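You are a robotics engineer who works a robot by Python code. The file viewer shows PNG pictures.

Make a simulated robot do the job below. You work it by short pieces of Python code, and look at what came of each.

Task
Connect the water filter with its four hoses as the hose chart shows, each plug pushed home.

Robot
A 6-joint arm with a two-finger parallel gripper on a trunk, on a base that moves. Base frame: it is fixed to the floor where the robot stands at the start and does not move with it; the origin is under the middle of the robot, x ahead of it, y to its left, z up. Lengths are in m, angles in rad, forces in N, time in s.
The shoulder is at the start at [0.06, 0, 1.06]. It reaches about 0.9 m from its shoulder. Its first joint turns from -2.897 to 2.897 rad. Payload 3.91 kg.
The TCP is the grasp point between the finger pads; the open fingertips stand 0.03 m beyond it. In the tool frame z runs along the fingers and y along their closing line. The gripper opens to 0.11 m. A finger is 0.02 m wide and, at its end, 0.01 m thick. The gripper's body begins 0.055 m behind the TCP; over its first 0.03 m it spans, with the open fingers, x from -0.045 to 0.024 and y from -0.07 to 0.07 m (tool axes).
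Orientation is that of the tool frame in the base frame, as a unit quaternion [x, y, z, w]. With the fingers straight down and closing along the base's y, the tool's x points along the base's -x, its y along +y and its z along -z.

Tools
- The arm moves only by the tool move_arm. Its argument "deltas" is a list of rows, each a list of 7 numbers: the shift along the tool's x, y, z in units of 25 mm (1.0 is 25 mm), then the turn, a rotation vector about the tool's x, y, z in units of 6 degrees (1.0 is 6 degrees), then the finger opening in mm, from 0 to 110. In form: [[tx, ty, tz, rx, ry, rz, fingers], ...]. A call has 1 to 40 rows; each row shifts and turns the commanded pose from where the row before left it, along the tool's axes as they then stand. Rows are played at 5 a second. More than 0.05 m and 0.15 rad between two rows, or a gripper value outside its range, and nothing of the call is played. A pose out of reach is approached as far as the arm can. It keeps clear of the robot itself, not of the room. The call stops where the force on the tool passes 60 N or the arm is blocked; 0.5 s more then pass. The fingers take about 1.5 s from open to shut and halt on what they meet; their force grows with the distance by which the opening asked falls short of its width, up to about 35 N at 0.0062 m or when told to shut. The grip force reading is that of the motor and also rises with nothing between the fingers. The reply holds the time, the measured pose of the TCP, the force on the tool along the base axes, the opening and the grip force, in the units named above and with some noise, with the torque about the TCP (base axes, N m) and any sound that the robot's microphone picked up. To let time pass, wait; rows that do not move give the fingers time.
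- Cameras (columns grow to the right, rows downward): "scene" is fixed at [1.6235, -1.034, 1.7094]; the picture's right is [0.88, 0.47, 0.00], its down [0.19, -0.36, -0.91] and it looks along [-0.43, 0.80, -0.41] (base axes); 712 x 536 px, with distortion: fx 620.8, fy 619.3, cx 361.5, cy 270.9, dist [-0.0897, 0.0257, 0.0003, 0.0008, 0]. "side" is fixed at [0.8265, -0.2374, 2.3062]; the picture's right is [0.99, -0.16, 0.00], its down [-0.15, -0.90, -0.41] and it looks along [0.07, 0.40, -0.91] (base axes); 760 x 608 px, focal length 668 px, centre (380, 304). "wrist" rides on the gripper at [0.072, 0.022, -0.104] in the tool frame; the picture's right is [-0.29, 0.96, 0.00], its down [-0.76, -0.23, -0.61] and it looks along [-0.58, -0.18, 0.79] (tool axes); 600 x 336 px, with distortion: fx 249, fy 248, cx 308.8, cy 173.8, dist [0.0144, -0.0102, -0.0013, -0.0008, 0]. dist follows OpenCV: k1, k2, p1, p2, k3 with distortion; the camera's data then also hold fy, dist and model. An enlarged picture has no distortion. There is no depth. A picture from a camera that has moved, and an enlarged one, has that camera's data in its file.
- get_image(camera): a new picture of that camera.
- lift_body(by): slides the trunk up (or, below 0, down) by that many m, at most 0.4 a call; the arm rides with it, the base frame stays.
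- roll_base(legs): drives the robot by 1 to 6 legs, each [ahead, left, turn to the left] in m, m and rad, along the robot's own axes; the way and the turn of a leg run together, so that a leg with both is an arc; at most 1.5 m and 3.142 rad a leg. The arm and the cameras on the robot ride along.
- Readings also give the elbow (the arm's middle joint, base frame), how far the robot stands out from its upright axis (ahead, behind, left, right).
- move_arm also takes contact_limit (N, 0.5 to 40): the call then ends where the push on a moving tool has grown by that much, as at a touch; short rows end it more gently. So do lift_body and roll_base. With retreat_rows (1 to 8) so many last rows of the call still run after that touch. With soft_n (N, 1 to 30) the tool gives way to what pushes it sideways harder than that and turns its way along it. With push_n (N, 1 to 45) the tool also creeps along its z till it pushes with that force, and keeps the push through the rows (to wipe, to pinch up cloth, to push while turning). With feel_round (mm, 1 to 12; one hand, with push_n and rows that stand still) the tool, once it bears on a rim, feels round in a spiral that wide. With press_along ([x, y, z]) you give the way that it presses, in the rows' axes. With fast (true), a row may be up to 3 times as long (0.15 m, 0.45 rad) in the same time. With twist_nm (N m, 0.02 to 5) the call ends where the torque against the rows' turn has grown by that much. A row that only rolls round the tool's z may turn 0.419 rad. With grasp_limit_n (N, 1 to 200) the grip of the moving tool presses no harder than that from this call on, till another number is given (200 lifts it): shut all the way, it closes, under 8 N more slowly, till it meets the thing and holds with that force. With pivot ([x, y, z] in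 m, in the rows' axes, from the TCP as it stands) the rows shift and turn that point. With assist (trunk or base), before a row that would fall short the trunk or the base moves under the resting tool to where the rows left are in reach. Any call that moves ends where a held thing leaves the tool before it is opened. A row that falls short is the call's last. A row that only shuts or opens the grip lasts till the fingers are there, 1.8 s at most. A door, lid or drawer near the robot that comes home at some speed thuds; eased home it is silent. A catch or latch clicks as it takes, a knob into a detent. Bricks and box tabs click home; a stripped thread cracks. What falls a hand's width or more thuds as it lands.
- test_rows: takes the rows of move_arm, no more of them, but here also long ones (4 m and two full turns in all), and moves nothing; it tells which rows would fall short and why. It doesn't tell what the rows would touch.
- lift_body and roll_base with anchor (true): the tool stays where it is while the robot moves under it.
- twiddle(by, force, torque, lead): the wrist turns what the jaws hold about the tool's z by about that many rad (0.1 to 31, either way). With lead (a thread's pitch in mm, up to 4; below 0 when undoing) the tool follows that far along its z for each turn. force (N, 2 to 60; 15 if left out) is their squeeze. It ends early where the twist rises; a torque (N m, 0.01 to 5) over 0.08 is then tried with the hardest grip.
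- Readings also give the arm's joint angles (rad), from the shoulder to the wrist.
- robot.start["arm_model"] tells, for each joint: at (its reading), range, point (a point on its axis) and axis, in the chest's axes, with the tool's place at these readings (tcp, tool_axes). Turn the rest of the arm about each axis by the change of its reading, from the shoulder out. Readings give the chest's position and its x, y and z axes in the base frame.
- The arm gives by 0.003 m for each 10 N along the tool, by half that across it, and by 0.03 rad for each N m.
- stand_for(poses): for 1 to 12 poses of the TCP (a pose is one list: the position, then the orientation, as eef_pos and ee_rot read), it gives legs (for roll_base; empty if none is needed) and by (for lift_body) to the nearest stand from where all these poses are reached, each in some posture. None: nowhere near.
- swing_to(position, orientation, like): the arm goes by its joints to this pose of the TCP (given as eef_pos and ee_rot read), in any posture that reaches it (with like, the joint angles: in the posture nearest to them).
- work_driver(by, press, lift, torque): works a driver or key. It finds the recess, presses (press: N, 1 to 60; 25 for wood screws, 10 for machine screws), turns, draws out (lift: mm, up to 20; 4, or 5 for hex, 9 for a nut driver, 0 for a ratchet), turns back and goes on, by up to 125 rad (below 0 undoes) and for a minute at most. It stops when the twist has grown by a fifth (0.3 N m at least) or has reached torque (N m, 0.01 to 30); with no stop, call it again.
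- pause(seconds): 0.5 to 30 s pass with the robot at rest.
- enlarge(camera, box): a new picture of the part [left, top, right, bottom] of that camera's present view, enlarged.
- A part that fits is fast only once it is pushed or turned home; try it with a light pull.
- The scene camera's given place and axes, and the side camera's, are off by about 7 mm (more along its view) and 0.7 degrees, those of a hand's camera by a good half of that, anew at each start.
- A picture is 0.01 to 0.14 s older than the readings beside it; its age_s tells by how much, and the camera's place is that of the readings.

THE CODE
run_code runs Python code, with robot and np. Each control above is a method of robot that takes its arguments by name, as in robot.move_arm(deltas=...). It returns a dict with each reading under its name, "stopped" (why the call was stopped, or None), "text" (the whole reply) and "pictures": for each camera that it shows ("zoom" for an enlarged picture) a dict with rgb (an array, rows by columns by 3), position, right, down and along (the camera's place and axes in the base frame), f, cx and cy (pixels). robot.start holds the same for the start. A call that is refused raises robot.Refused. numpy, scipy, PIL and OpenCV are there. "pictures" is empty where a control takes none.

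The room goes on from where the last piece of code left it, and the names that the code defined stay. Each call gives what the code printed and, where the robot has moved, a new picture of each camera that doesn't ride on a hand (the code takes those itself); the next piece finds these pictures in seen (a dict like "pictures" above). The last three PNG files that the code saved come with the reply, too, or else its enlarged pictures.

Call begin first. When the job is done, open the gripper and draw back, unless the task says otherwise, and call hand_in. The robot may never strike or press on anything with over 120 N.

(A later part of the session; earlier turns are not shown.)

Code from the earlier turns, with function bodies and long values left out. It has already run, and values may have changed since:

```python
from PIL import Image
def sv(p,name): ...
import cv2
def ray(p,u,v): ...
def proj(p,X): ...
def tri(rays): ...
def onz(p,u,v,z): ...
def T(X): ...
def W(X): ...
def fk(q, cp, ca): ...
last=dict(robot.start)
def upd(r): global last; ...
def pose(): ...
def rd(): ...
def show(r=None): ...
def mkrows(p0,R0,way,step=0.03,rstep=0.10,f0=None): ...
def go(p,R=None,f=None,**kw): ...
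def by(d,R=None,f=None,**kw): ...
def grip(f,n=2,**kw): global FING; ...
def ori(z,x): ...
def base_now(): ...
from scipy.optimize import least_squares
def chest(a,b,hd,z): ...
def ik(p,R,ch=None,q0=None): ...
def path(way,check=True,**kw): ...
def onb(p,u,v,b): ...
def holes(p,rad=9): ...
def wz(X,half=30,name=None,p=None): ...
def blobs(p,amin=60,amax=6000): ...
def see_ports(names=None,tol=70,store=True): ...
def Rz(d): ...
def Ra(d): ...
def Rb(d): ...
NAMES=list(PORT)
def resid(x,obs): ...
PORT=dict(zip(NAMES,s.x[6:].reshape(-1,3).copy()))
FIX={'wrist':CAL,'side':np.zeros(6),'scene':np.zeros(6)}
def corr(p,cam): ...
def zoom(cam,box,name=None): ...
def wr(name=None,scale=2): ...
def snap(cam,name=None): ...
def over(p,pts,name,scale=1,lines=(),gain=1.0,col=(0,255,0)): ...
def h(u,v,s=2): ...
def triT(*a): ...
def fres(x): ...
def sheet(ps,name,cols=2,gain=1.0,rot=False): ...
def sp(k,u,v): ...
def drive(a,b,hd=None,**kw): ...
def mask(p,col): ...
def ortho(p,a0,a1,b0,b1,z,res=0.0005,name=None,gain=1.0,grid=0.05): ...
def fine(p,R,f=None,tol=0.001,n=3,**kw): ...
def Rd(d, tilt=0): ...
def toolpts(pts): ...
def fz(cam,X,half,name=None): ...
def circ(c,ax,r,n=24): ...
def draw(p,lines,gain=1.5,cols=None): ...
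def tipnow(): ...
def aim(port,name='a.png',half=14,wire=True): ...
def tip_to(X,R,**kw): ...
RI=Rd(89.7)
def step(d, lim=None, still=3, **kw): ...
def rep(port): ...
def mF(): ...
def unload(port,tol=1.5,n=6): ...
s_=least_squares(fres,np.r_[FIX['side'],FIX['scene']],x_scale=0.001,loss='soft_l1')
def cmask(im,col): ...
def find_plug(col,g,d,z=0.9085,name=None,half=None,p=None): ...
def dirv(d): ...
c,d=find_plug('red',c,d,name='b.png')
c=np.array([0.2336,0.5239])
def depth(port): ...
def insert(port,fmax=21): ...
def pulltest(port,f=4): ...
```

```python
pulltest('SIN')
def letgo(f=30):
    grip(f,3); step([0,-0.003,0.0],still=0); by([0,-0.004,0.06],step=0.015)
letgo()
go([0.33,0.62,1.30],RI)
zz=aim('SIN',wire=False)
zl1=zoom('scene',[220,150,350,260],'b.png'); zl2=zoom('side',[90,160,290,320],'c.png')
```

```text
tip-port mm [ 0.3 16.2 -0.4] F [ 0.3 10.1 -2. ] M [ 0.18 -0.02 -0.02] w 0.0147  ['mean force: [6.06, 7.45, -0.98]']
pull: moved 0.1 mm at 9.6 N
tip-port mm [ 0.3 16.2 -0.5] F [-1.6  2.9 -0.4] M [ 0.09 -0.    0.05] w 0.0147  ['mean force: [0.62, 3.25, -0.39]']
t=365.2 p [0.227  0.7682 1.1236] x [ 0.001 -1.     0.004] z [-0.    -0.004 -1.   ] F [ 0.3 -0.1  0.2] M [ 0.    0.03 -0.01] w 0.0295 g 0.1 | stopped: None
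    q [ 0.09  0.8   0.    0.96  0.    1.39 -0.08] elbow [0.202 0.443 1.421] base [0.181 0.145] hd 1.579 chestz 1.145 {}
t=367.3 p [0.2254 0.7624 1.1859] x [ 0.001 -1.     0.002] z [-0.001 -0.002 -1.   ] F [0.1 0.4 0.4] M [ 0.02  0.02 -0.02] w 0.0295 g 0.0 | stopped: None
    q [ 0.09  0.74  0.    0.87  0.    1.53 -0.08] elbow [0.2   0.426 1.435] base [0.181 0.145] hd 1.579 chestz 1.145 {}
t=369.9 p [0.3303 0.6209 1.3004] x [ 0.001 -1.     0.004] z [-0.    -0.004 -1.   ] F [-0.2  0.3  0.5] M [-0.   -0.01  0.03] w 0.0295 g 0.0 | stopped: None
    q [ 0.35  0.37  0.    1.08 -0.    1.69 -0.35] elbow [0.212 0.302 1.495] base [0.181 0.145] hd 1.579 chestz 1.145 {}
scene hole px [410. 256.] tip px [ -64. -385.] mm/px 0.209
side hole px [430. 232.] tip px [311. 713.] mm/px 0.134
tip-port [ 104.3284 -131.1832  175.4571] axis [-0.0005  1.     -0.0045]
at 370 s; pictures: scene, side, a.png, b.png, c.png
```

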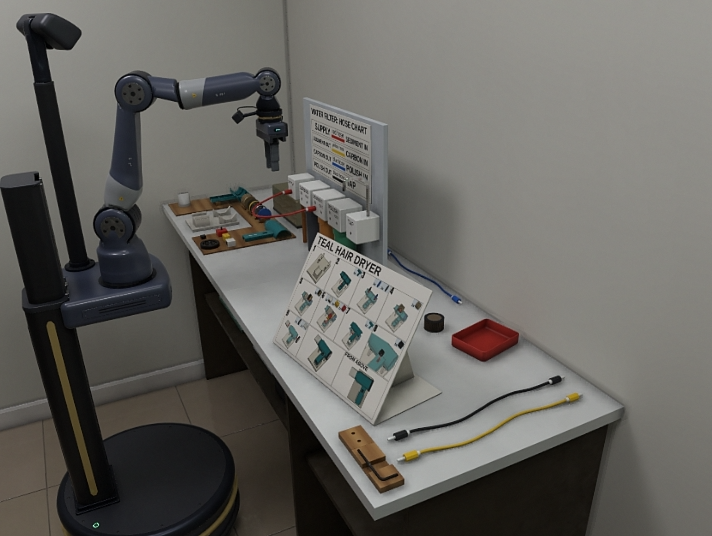

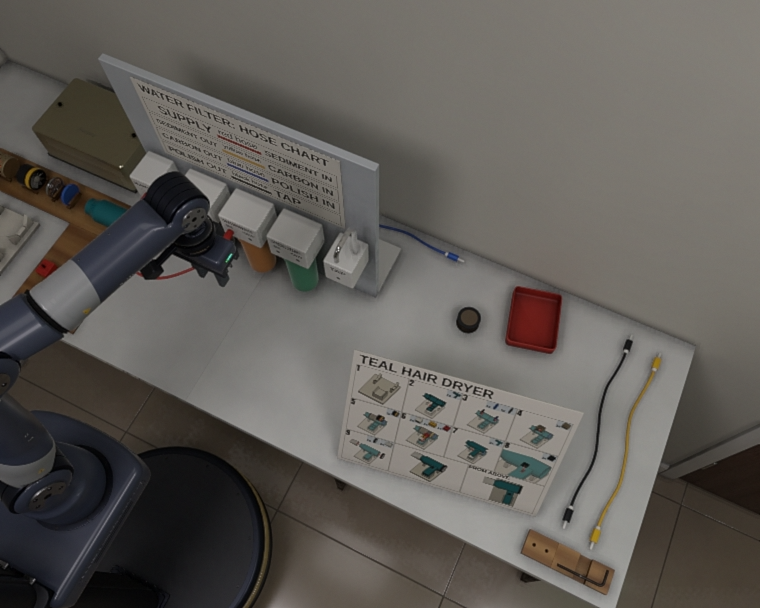

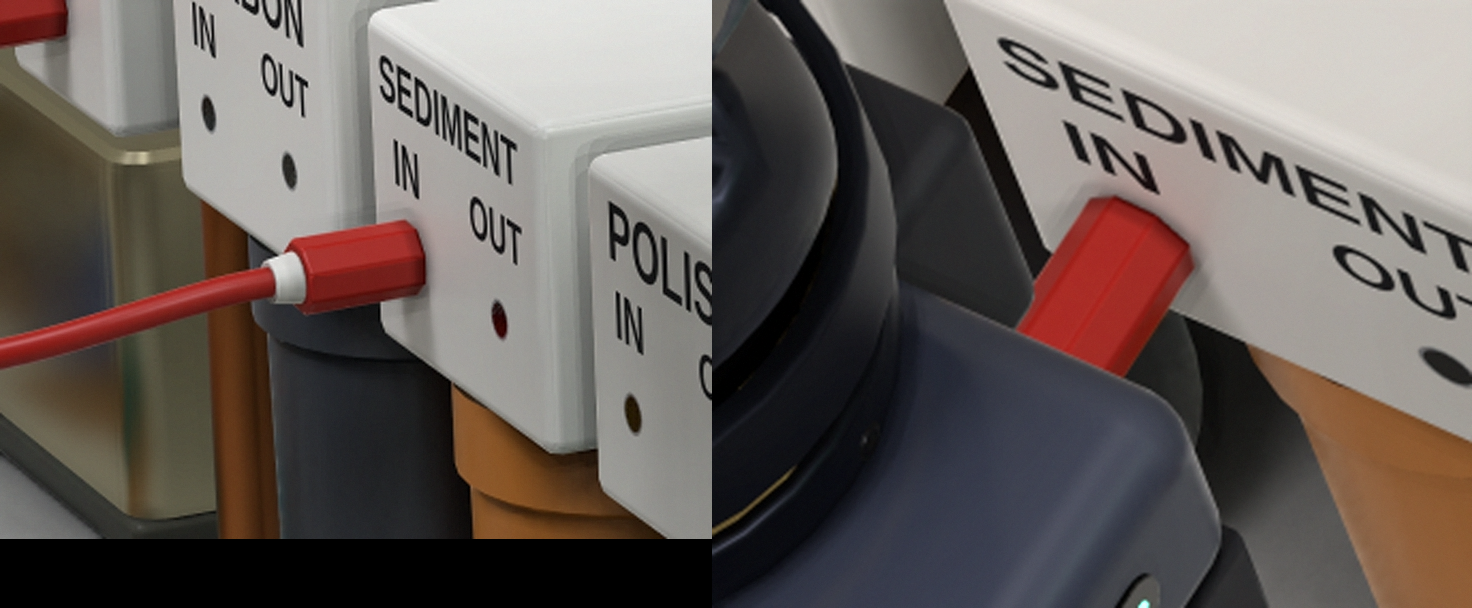

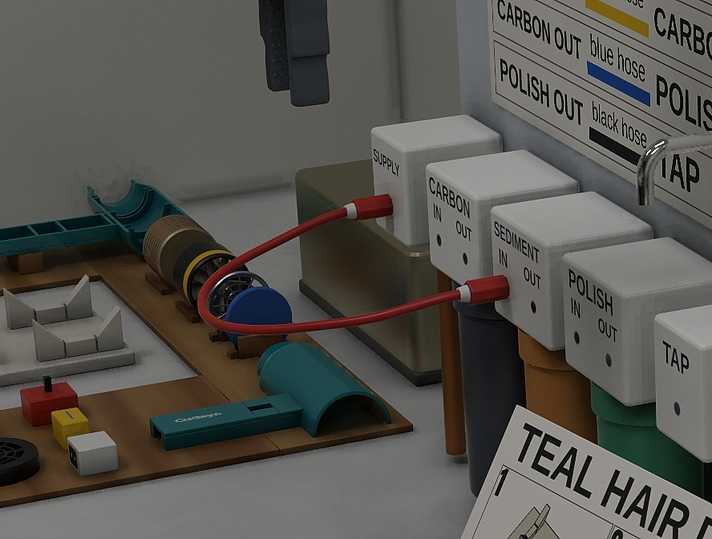

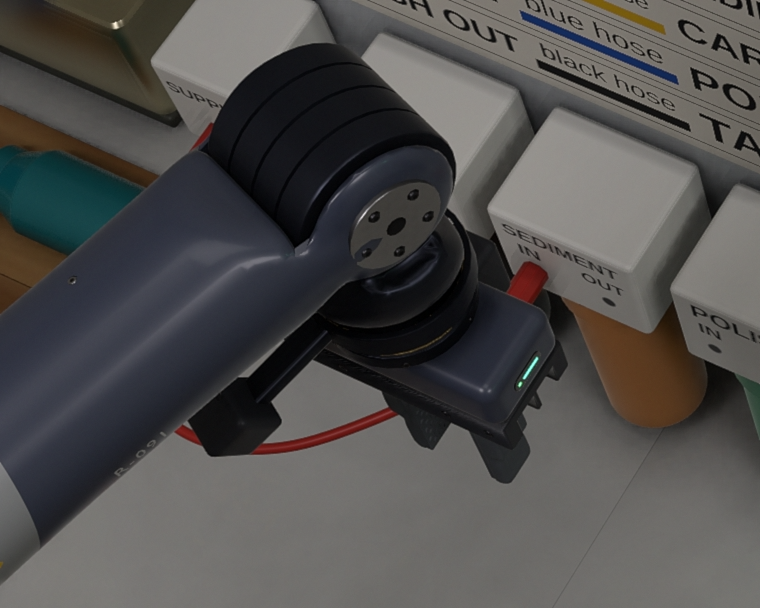

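```python
ch=chest(0.98,0.18,np.pi/2,1.146)
for p,R in [([1.141,0.583,0.932],Rd(-90)),([1.15,0.58,1.25],Rd(-90)),([1.15,0.56,1.40],Rd(-90))]:
    q,e,J=ik(np.array(p),R,ch,[0.4,0.5,0,1.5,0,1.2,2.6]); print(q.round(2),round(e,4))
go([0.25,0.50,1.30],RI,60,quiet=True)
drive(0.98,0.12,np.pi/2)
path([([1.10,0.48,1.28],Rd(10)),([1.14,0.52,1.2],Rd(-85))])
drive(0.98,0.17,np.pi/2)
go([1.141,0.58,1.03],Rd(-88))
c,d=find_plug('yellow',[1.141,0.58],-90,name='a.png')
wr('b.png');
```

```text
[ 0.44  0.74  0.    1.83 -0.    0.57  2.71] 0.0
[ 0.46  0.21  0.    1.43 -0.    1.5   2.68] 0.0
[ 0.48  0.19  0.    1.01 -0.    1.95  2.66] 0.0
t=375.9 p [1.0537 0.4692 1.2985] x [-0.011 -1.    -0.002] z [ 0.005  0.002 -1.   ] F [-0.6  1.   0.2] M [-0.05 -0.01  0.02] w 0.0595 g 0.2 | stopped: None
    q [ 0.24 -0.03  0.    1.52 -0.    1.64 -0.22] elbow [0.975 0.142 1.508] base [0.983 0.116] hd 1.573 chestz 1.145 {}
t=382.5 p [1.1414 0.5213 1.2016] x [-0.086  0.996 -0.006] z [-0.001 -0.006 -1.   ] F [ 0.1 -0.3 -1.2] M [-0.03 -0.03 -0.01] w 0.0595 g 0.0 | stopped: None
    q [0.43 0.23 0.   1.55 0.   1.36 2.63] elbow [1.011 0.228 1.506] base [0.983 0.116] hd 1.573 chestz 1.145 {}
t=383.8 p [1.1375 0.5748 1.2012] x [-0.089  0.996 -0.002] z [-0.001 -0.002 -1.   ] F [ 0.4  0.8 -0.1] M [-0.01 -0.03 -0.04] w 0.0595 g 0.0 | stopped: None
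    q [0.43 0.23 0.   1.55 0.   1.36 2.62] elbow [1.002 0.28  1.507] base [0.979 0.172] hd 1.575 chestz 1.145 {}
t=385.4 p [1.1402 0.5803 1.03  ] x [-0.029  1.     0.004] z [ 0.004  0.004 -1.   ] F [ 1.2 -0.1  0.3] M [-0.01  0.   -0.02] w 0.0595 g 0.1 | stopped: None
    q [ 0.43  0.5   0.    1.8  -0.    0.84  2.68] elbow [1.041 0.365 1.48 ] base [0.979 0.172] hd 1.575 chestz 1.145 {}
plug [1.1475 0.5771] dir -91.5 width 15.2 len 27.5
at 385 s; pictures: scene, side, a.png, b.png
```

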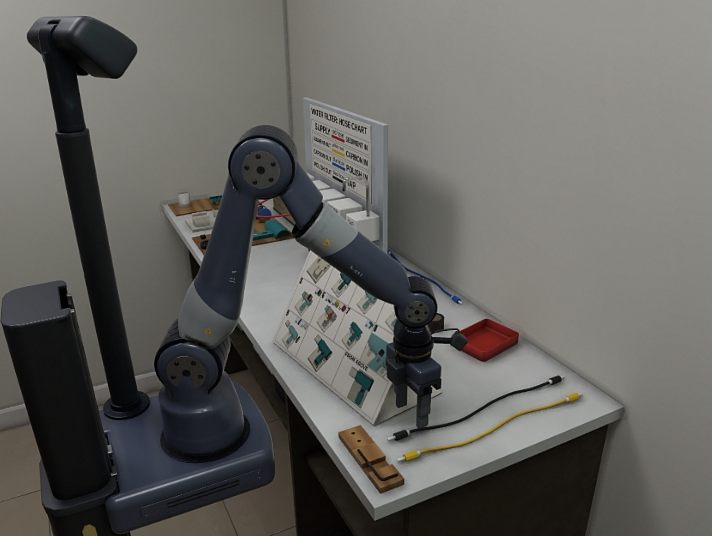

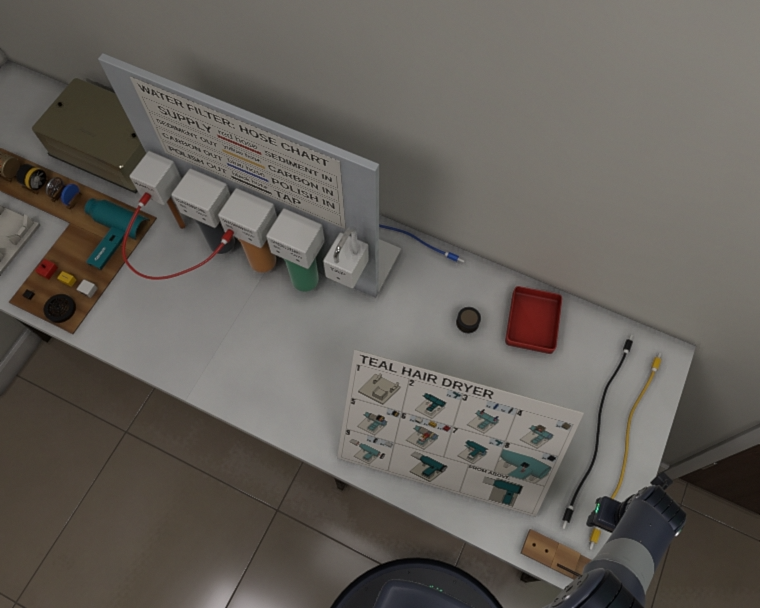

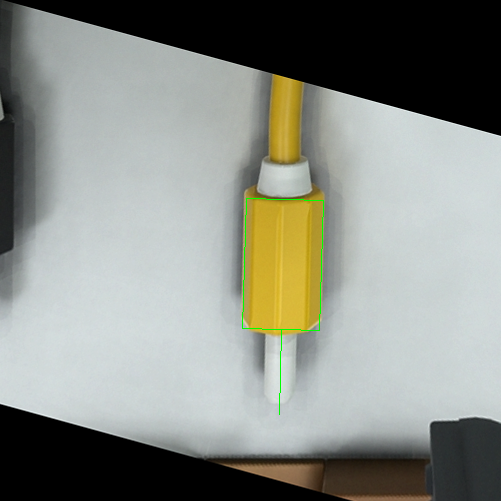

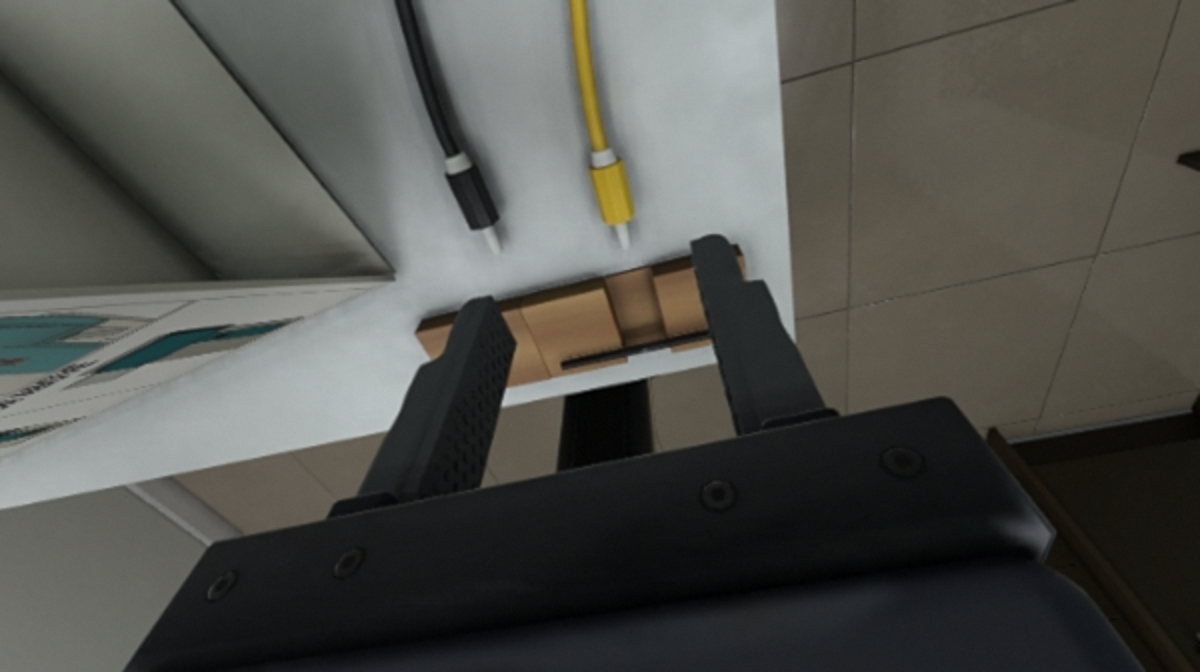

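```python
def pick(col,c,d,back=0.003,z=0.9325):
    fine(np.r_[c,0.96]-back*dirv(d),Rd(d),36)
    c2,d2=find_plug(col,c,d,name='a.png')
    e=dirv(d)[:2]; dc=c2-c
    c=c+dc-0.5*(dc@e)*e
    fine(np.r_[c,z]-back*dirv(d2),Rd(d2),30,contact_limit=3)
    if last['stopped']: raise RuntimeError('touch')
    grip(0,4)
    zoom('wrist',[230,105,390,195],'b.png')
    return c,d2
c,d=pick('yellow',c,d)
path([([1.148,0.59,0.98],Rd(d)),([1.15,0.60,1.15],Rd(-90)),([1.15,0.56,1.39],Rd(-90))],step=0.012)
rd(); snap('scene','c.png');
```

```text
t=388.0 p [1.1466 0.5807 0.9604] x [0.029 1.    0.001] z [ 0.003  0.001 -1.   ] F [-0.8  0.1  0.3] M [ 0.03 -0.02  0.  ] w 0.0356 g 0.2 | stopped: None
    q [ 0.44  0.67  0.    1.82 -0.    0.66  2.73] elbow [1.064 0.415 1.451] base [0.979 0.172] hd 1.575 chestz 1.145 {}
plug [1.1476 0.5771] dir -92.0 width 15.0 len 28.3
t=390.2 p [1.1466 0.5797 0.9332] x [ 0.038  0.999 -0.001] z [ 0.002 -0.001 -1.   ] F [-0.7 -0.6 -0.4] M [0.   0.03 0.01] w 0.0297 g 0.0 | stopped: None
    q [ 0.44  0.74  0.    1.82 -0.    0.58  2.74] elbow [1.077 0.435 1.435] base [0.979 0.172] hd 1.575 chestz 1.145 {}
t=391.4 p [1.1461 0.5799 0.9336] x [0.038 0.999 0.002] z [-0.004  0.002 -1.   ] F [-1.  -0.2  1.2] M [ 0.    0.   -0.04] w 0.0143 g 34.8 | stopped: None
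    q [0.45 0.74 0.   1.82 0.01 0.58 2.72] elbow [1.08  0.435 1.435] base [0.979 0.172] hd 1.575 chestz 1.145 {}
t=399.8 p [1.1498 0.5643 1.3876] x [ 0.     1.    -0.009] z [-0.    -0.009 -1.   ] F [-0.2 -0.  -1.4] M [-0.05 -0.03  0.  ] w 0.0143 g 35.4 | stopped: None
    q [ 0.47  0.2   0.    1.02 -0.    1.92  2.67] elbow [1.001 0.274 1.508] base [0.979 0.172] hd 1.575 chestz 1.145 {}
at 400 s; pictures: scene, side, a.png, b.png, c.png
```

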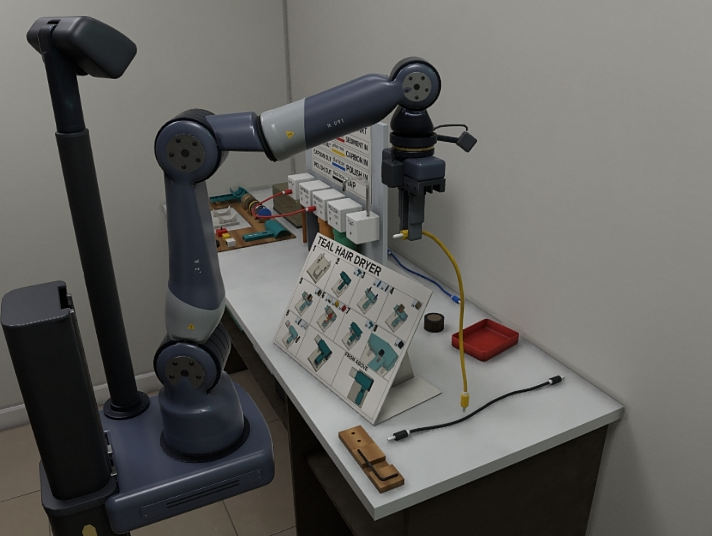

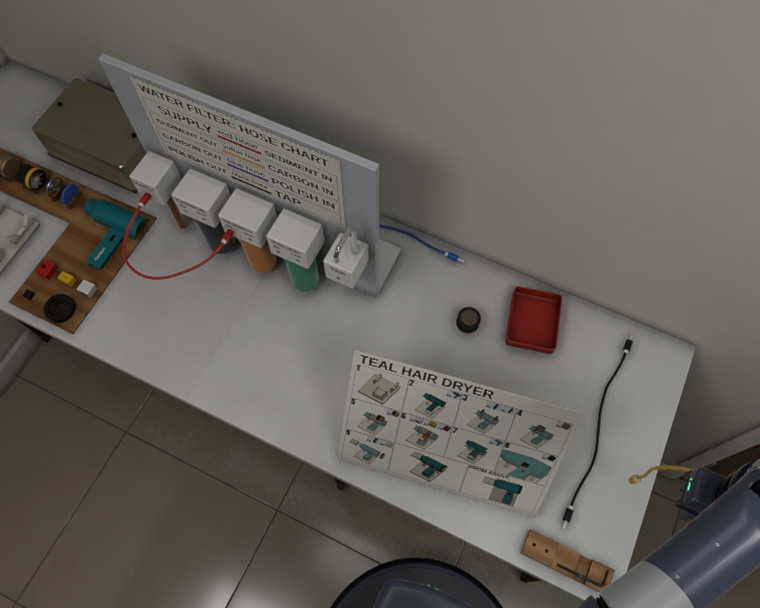

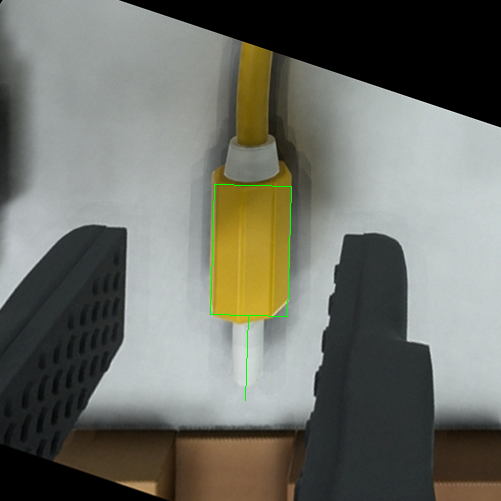

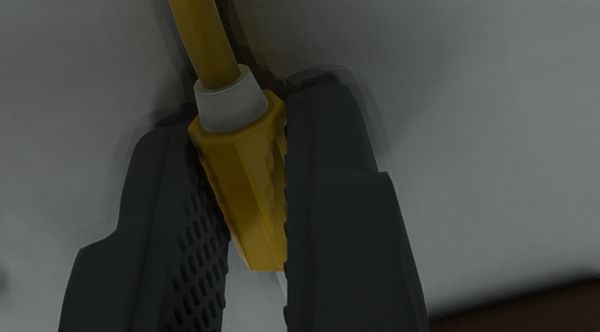

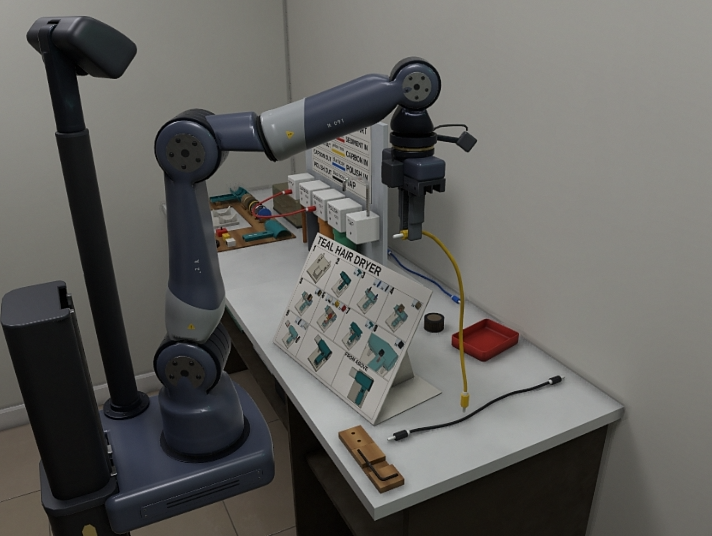

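```python
ps=snap('side'); pc=snap('scene')
print('free tip',triT((ps,631,481),(pc,465,413)))
drive(0.98,-0.08)
path([([1.08,0.34,1.39],Rd(0)),([1.0,0.35,1.39],Rd(90))],step=0.012,rstep=0.07)
drive(0.15,-0.08)
drive(0.15,0.15,np.pi/2)
upd(robot.pause(seconds=2)); show()
zoom('scene',[130,90,400,330],'a.png');
```

```text
free tip (array([1.1548, 0.6871, 0.9776]), array([0.0005, 0.0005]))
t=402.4 p [1.1508 0.3097 1.3893] x [-0.001  1.    -0.005] z [ 0.002 -0.005 -1.   ] F [-0.3 -0.1 -0.1] M [-0.05  0.06  0.03] w 0.0143 g 35.1 | stopped: None
    q [ 0.47  0.2   0.    1.02 -0.    1.92  2.67] elbow [1.004 0.019 1.506] base [ 0.984 -0.083] hd 1.571 chestz 1.145 {}
t=412.5 p [0.9984 0.3504 1.3878] x [-0.005 -1.     0.006] z [ 0.003 -0.006 -1.   ] F [ 0.3  0.7 -0.7] M [ 0.04  0.   -0.02] w 0.0144 g 34.4 | stopped: None
    q [ 0.04  0.2   0.    1.02 -0.    1.92 -0.04] elbow [0.987 0.023 1.509] base [ 0.984 -0.083] hd 1.571 chestz 1.145 {}
t=417.0 p [0.152  0.3449 1.3869] x [ 0.009 -1.     0.005] z [ 0.004 -0.005 -1.   ] F [ 0.4  0.3 -0.7] M [0.04 0.   0.03] w 0.0143 g 35.2 | stopped: None
    q [ 0.05  0.2   0.    1.02 -0.    1.92 -0.04] elbow [0.143 0.018 1.509] base [ 0.143 -0.085] hd 1.586 chestz 1.145 {}
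t=426.5 p [0.1676 0.5812 1.3867] x [-0.008 -1.     0.005] z [ 0.004 -0.005 -1.   ] F [-0.4 -0.1 -0.3] M [ 0.03 -0.02  0.02] w 0.0143 g 34.9 | stopped: None
    q [ 0.05  0.2   0.    1.02 -0.    1.92 -0.04] elbow [0.152 0.257 1.509] base [0.151 0.156] hd 1.567 chestz 1.145 {}
t=428.5 p [0.1675 0.581  1.3868] x [-0.008 -1.     0.005] z [ 0.004 -0.005 -1.   ] F [ 0.5  0.3 -0.3] M [ 0.03 -0.    0.01] w 0.0143 g 34.9 | stopped: None
    q [ 0.05  0.2   0.    1.02 -0.    1.92 -0.04] elbow [0.152 0.257 1.509] base [0.151 0.156] hd 1.567 chestz 1.145 {}
at 429 s; pictures: scene, side, a.png
```

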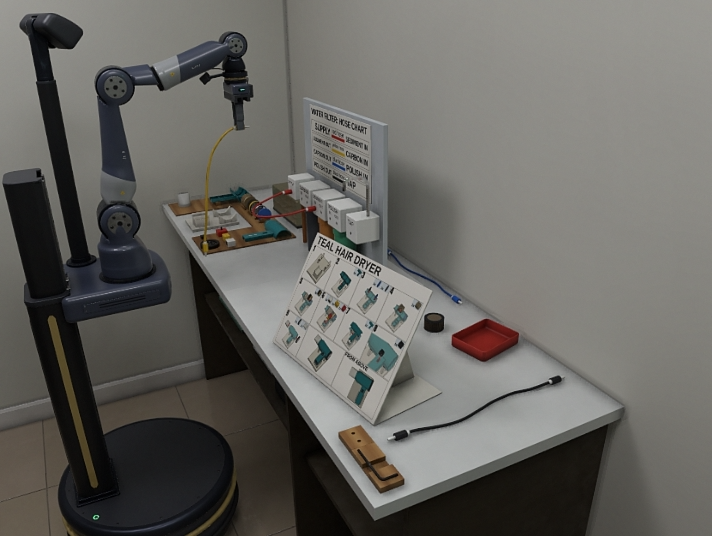

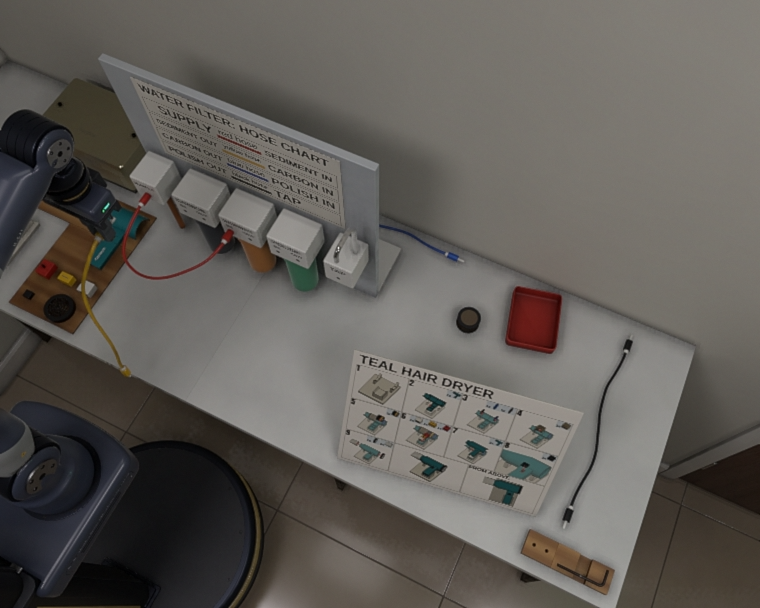

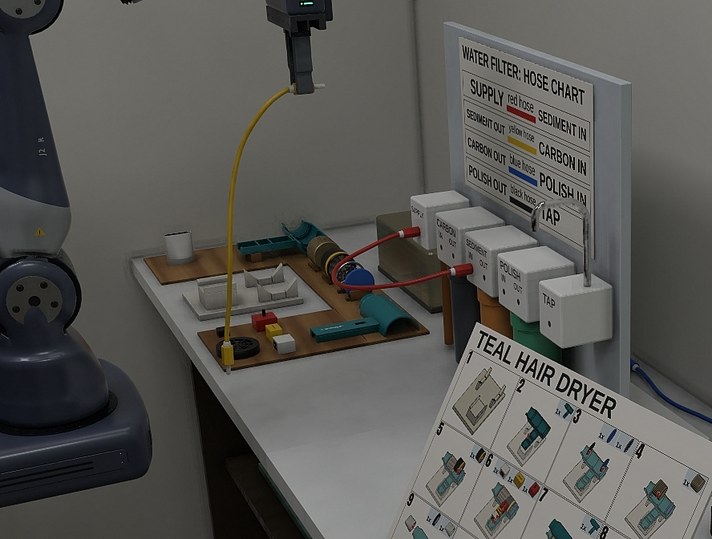

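```python
path([([0.09,0.63,1.36],RI),([0.07,0.665,1.325],RI)],step=0.008)
rd()
path([([0.075,0.667,1.305],RI),([0.13,0.672,1.28],RI),([0.22,0.68,1.22],RI),([0.28,0.69,1.16],RI)],step=0.008)
snap('scene','a.png')
path([([0.272,0.72,1.125],RI)],step=0.008)
HOLD=dict(tip=np.array([-0.032,0,0.0252]),ax=np.array([-1.,0,0]))
tip_to(PORT['SOUT']-[0,0.010,0],RI,contact_limit=3)
zz=aim('SOUT','b.png')
```

```text
t=434.1 p [0.0686 0.6638 1.3248] x [-0.009 -1.     0.   ] z [ 0.  0. -1.] F [-0.4 -0.4 -0.9] M [ 0.03 -0.   -0.01] w 0.0143 g 35.7 | stopped: None
    q [-0.17  0.43  0.    0.93  0.    1.78  0.18] elbow [0.125 0.335 1.488] base [0.151 0.156] hd 1.567 chestz 1.145 {}
t=442.9 p [0.2792 0.6919 1.1605] x [ 0.001 -1.     0.001] z [-0.003 -0.001 -1.   ] F [ 0.6 -0.4 -0.3] M [ 0.04 -0.02 -0.02] w 0.0143 g 35.4 | stopped: None
    q [ 0.26  0.58  0.    1.2   0.    1.36 -0.27] elbow [0.194 0.379 1.466] base [0.151 0.156] hd 1.567 chestz 1.145 {}
t=444.5 p [0.2709 0.7207 1.124 ] x [-0.009 -1.    -0.004] z [ 0.002  0.004 -1.   ] F [-0.7  0.1 -0.4] M [0.02 0.05 0.03] w 0.0143 g 35.2 | stopped: None
    q [ 0.24  0.68  0.    1.16 -0.    1.3  -0.23] elbow [0.196 0.415 1.446] base [0.151 0.156] hd 1.567 chestz 1.145 {}
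t=446.3 p [0.2711 0.7417 1.1263] x [-0.002 -1.     0.003] z [ 0.001 -0.003 -1.   ] F [-0.7  0.7 -0.8] M [-0.02 -0.   -0.02] w 0.0143 g 34.8 | stopped: None
    q [ 0.22  0.74  0.    1.05  0.    1.35 -0.22] elbow [0.2   0.427 1.434] base [0.151 0.156] hd 1.567 chestz 1.145 {}
scene hole px [409. 258.] tip px [362. 262.] mm/px 0.204
side hole px [424. 230.] tip px [379. 287.] mm/px 0.132
tip-port [ -0.7282 -10.1712   0.7138] axis [ 0.0022  1.     -0.0027]
at 446 s; pictures: scene, side, a.png, b.png
```

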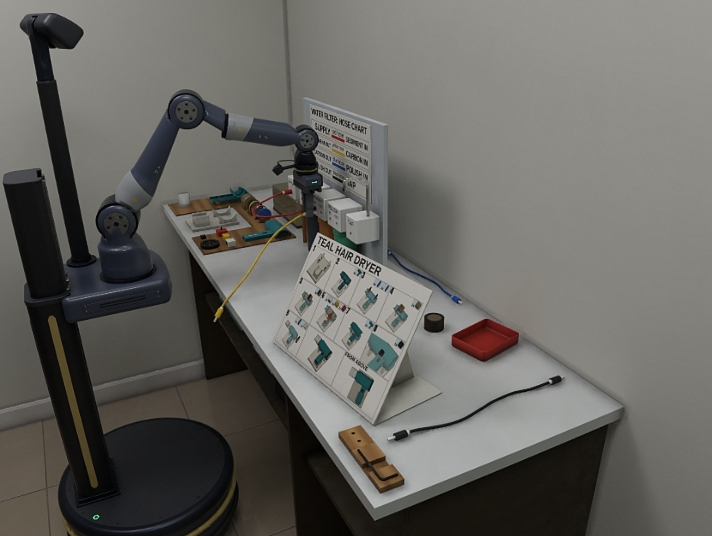

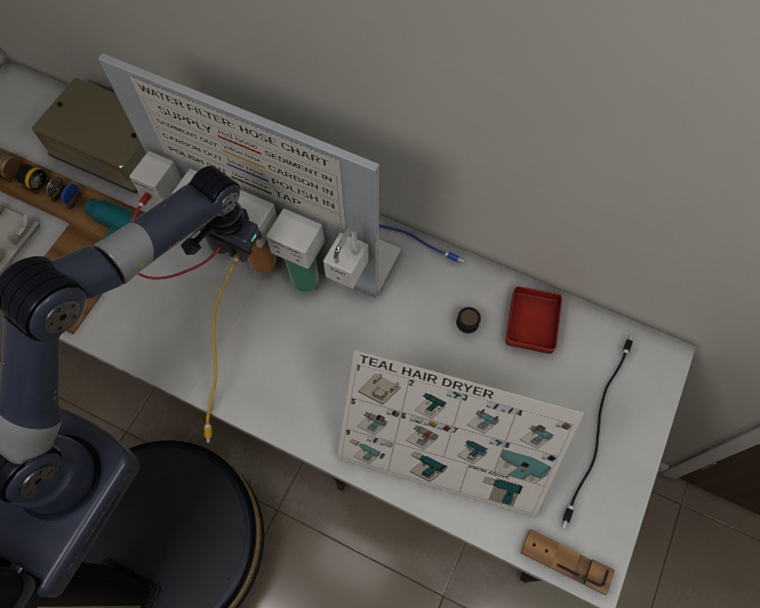

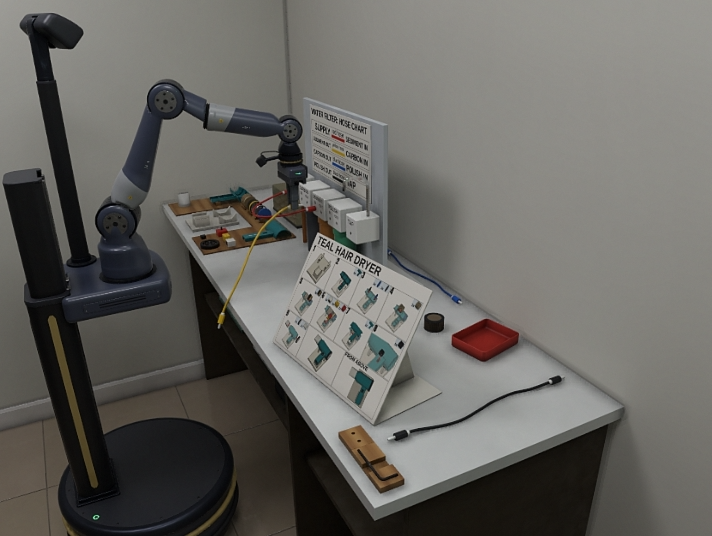

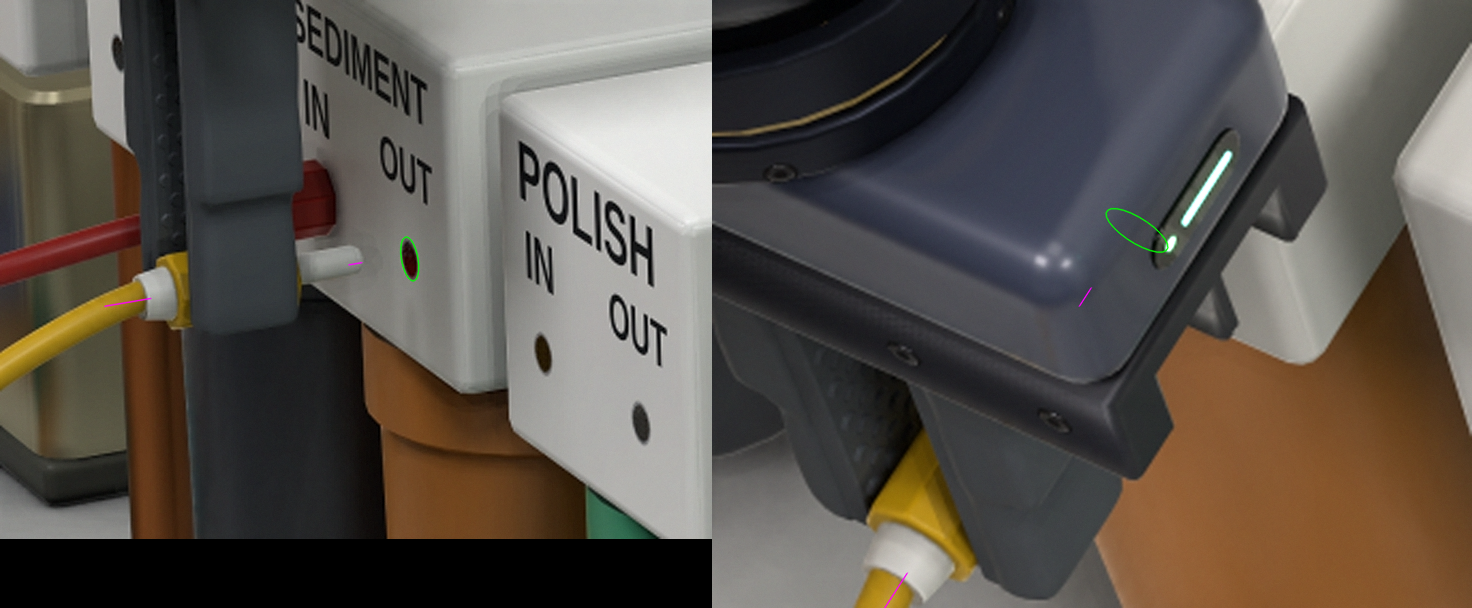

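```python
path([([0.275,0.70,1.13],RI),([0.28,0.66,1.25],RI),([0.27,0.58,1.345],RI)],step=0.012)
path([([0.24,0.53,1.345],Rd(0))],step=0.008,rstep=0.05)
upd(robot.pause(seconds=1.5))
path([([0.17,0.53,1.325],Rd(0))],step=0.008)
upd(robot.pause(seconds=1.5))
ps=snap('side','a.png'); pc=zoom('scene',[130,90,400,330],'b.png')
```

```text
t=452.0 p [0.2702 0.5781 1.3443] x [-0.009 -1.     0.002] z [-0.001 -0.002 -1.   ] F [-0.6  0.9 -0.6] M [-0.01 -0.01  0.  ] w 0.0143 g 35.3 | stopped: None
    q [ 0.32  0.23  0.    1.13  0.    1.78 -0.31] elbow [0.167 0.262 1.509] base [0.151 0.156] hd 1.567 chestz 1.145 {}
t=459.4 p [0.2388 0.5323 1.3439] x [-1.     0.001 -0.002] z [ 0.002  0.007 -1.   ] F [-0.5 -1.  -1.8] M [ 0.04  0.   -0.03] w 0.0143 g 35.2 | stopped: None
    q [ 0.27  0.07  0.    1.3  -0.    1.76  1.3 ] elbow [0.148 0.206 1.51 ] base [0.151 0.156] hd 1.567 chestz 1.146 {}
t=463.2 p [0.1697 0.5275 1.3262] x [-1.     0.001  0.006] z [-0.006  0.    -1.   ] F [ 0.2 -0.1 -0.2] M [ 0.02 -0.05 -0.01] w 0.0143 g 35.2 | stopped: None
    q [0.07 0.03 0.   1.39 0.   1.72 1.5 ] elbow [0.144 0.192 1.511] base [0.151 0.156] hd 1.567 chestz 1.146 {}
at 465 s; pictures: scene, side, a.png, b.png
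```

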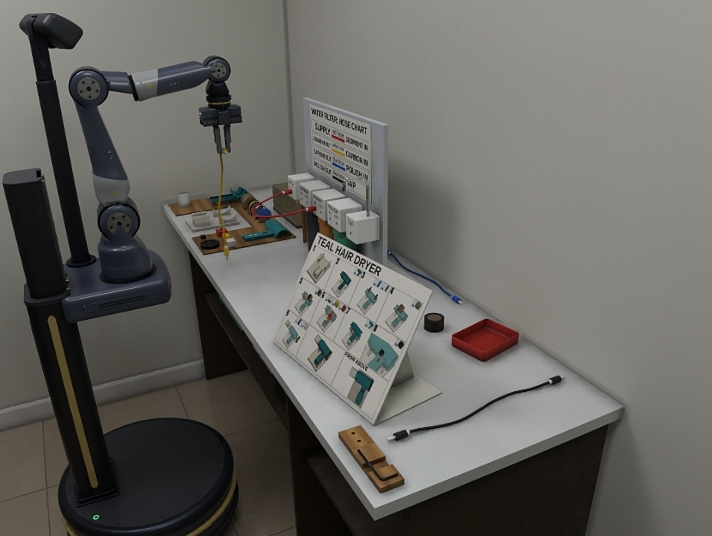

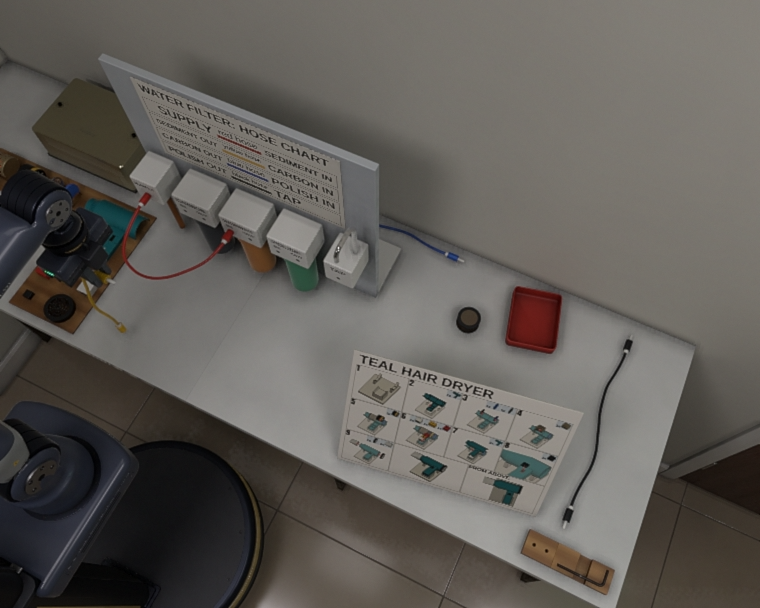

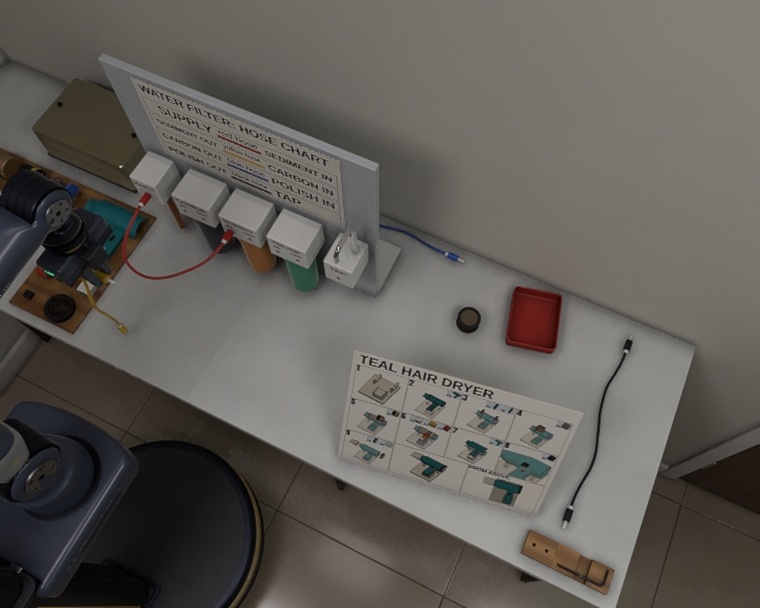

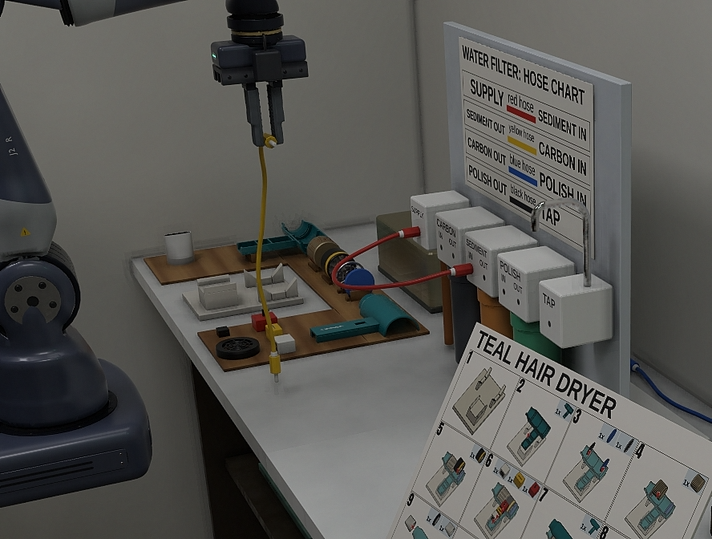

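```python
path([([0.18,0.53,1.306],Rd(0)),([0.25,0.53,1.275],Rd(0)),([0.34,0.535,1.20],Rd(0)),([0.41,0.54,1.11],Rd(0)),([0.44,0.54,1.04],Rd(0))],step=0.008)
ps=snap('side','a.png'); pc=zoom('scene',[150,170,370,350],'b.png')
```

```text
t=478.5 p [0.4427 0.5399 1.0402] x [-1.    -0.001 -0.004] z [ 0.004 -0.001 -1.   ] F [ 0.5 -0.2 -0.2] M [ 0.03 -0.    0.05] w 0.0143 g 35.0 | stopped: None
    q [ 0.72  0.6   0.    1.57 -0.    0.96  0.85] elbow [0.269 0.347 1.461] base [0.151 0.156] hd 1.567 chestz 1.146 {}
at 479 s; pictures: scene, side, a.png, b.png
```

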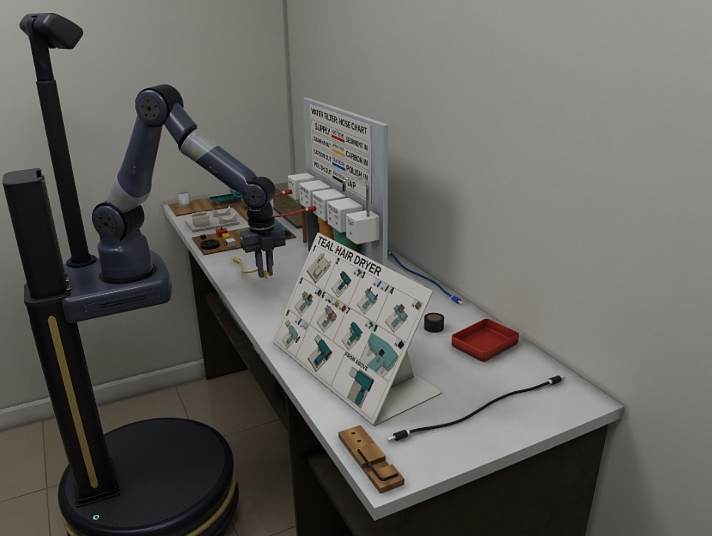

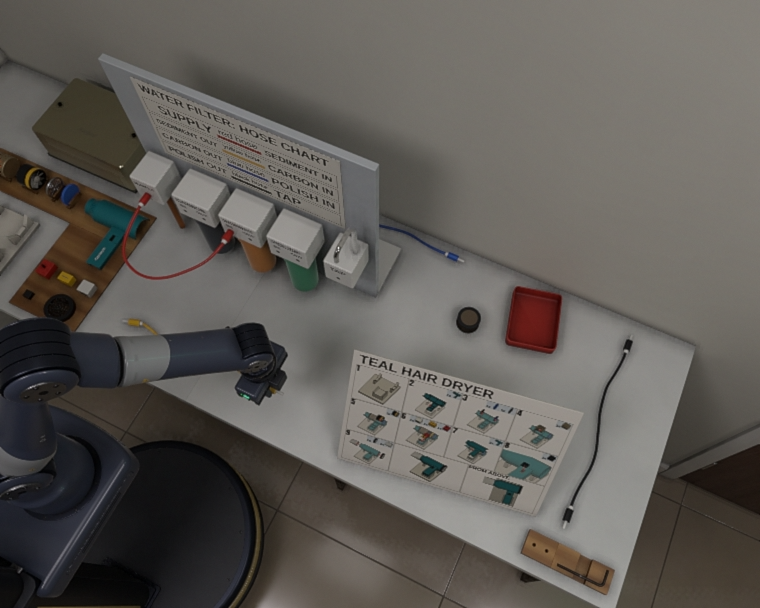

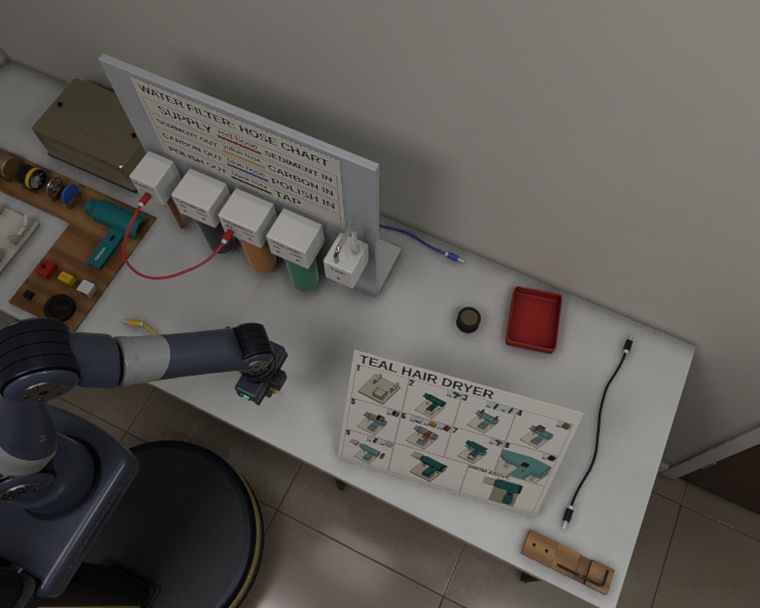

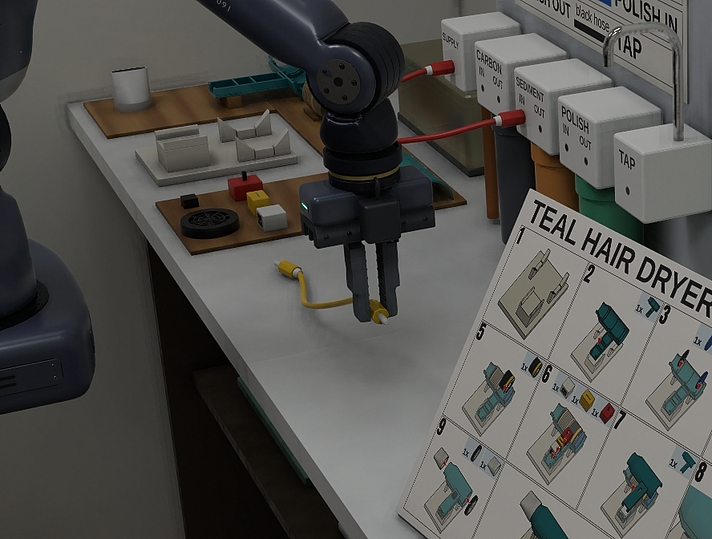

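```python
path([([0.40,0.62,1.08],Rd(25)),([0.33,0.69,1.12],Rd(55)),([0.275,0.725,1.125],RI)],step=0.008,rstep=0.06)
HOLD=dict(tip=np.array([-0.0318,0,0.0247]),ax=np.array([-1.,0,0]))
tip_to(PORT['SOUT']-[0,0.006,0],RI,contact_limit=3)
zz=aim('SOUT','a.png')
pc=zoom('scene',[150,170,370,350],'b.png')
```

```text
t=487.4 p [0.2772 0.7259 1.1244] x [-0.004 -1.     0.003] z [-0.004 -0.003 -1.   ] F [ 0.7  0.4 -0.3] M [ 0.04 -0.02  0.02] w 0.0143 g 35.4 | stopped: None
    q [ 0.24  0.7   0.    1.12  0.    1.33 -0.24] elbow [0.202 0.417 1.443] base [0.151 0.156] hd 1.567 chestz 1.146 {}
t=488.7 p [0.2719 0.7462 1.1251] x [-0.008 -1.    -0.001] z [ 0.003  0.001 -1.   ] F [ 1.   0.6 -1. ] M [ 0.01 -0.04  0.02] w 0.0143 g 34.7 | stopped: None
    q [ 0.22  0.75  0.    1.04 -0.    1.35 -0.22] elbow [0.198 0.431 1.432] base [0.151 0.156] hd 1.567 chestz 1.146 {}
scene hole px [409. 258.] tip px [384. 263.] mm/px 0.204
side hole px [424. 230.] tip px [404. 266.] mm/px 0.132
tip-port [ 0.3748 -5.7677  0.1276] axis [0.0084 1.     0.0009]
at 490 s; pictures: scene, side, a.png, b.png
```

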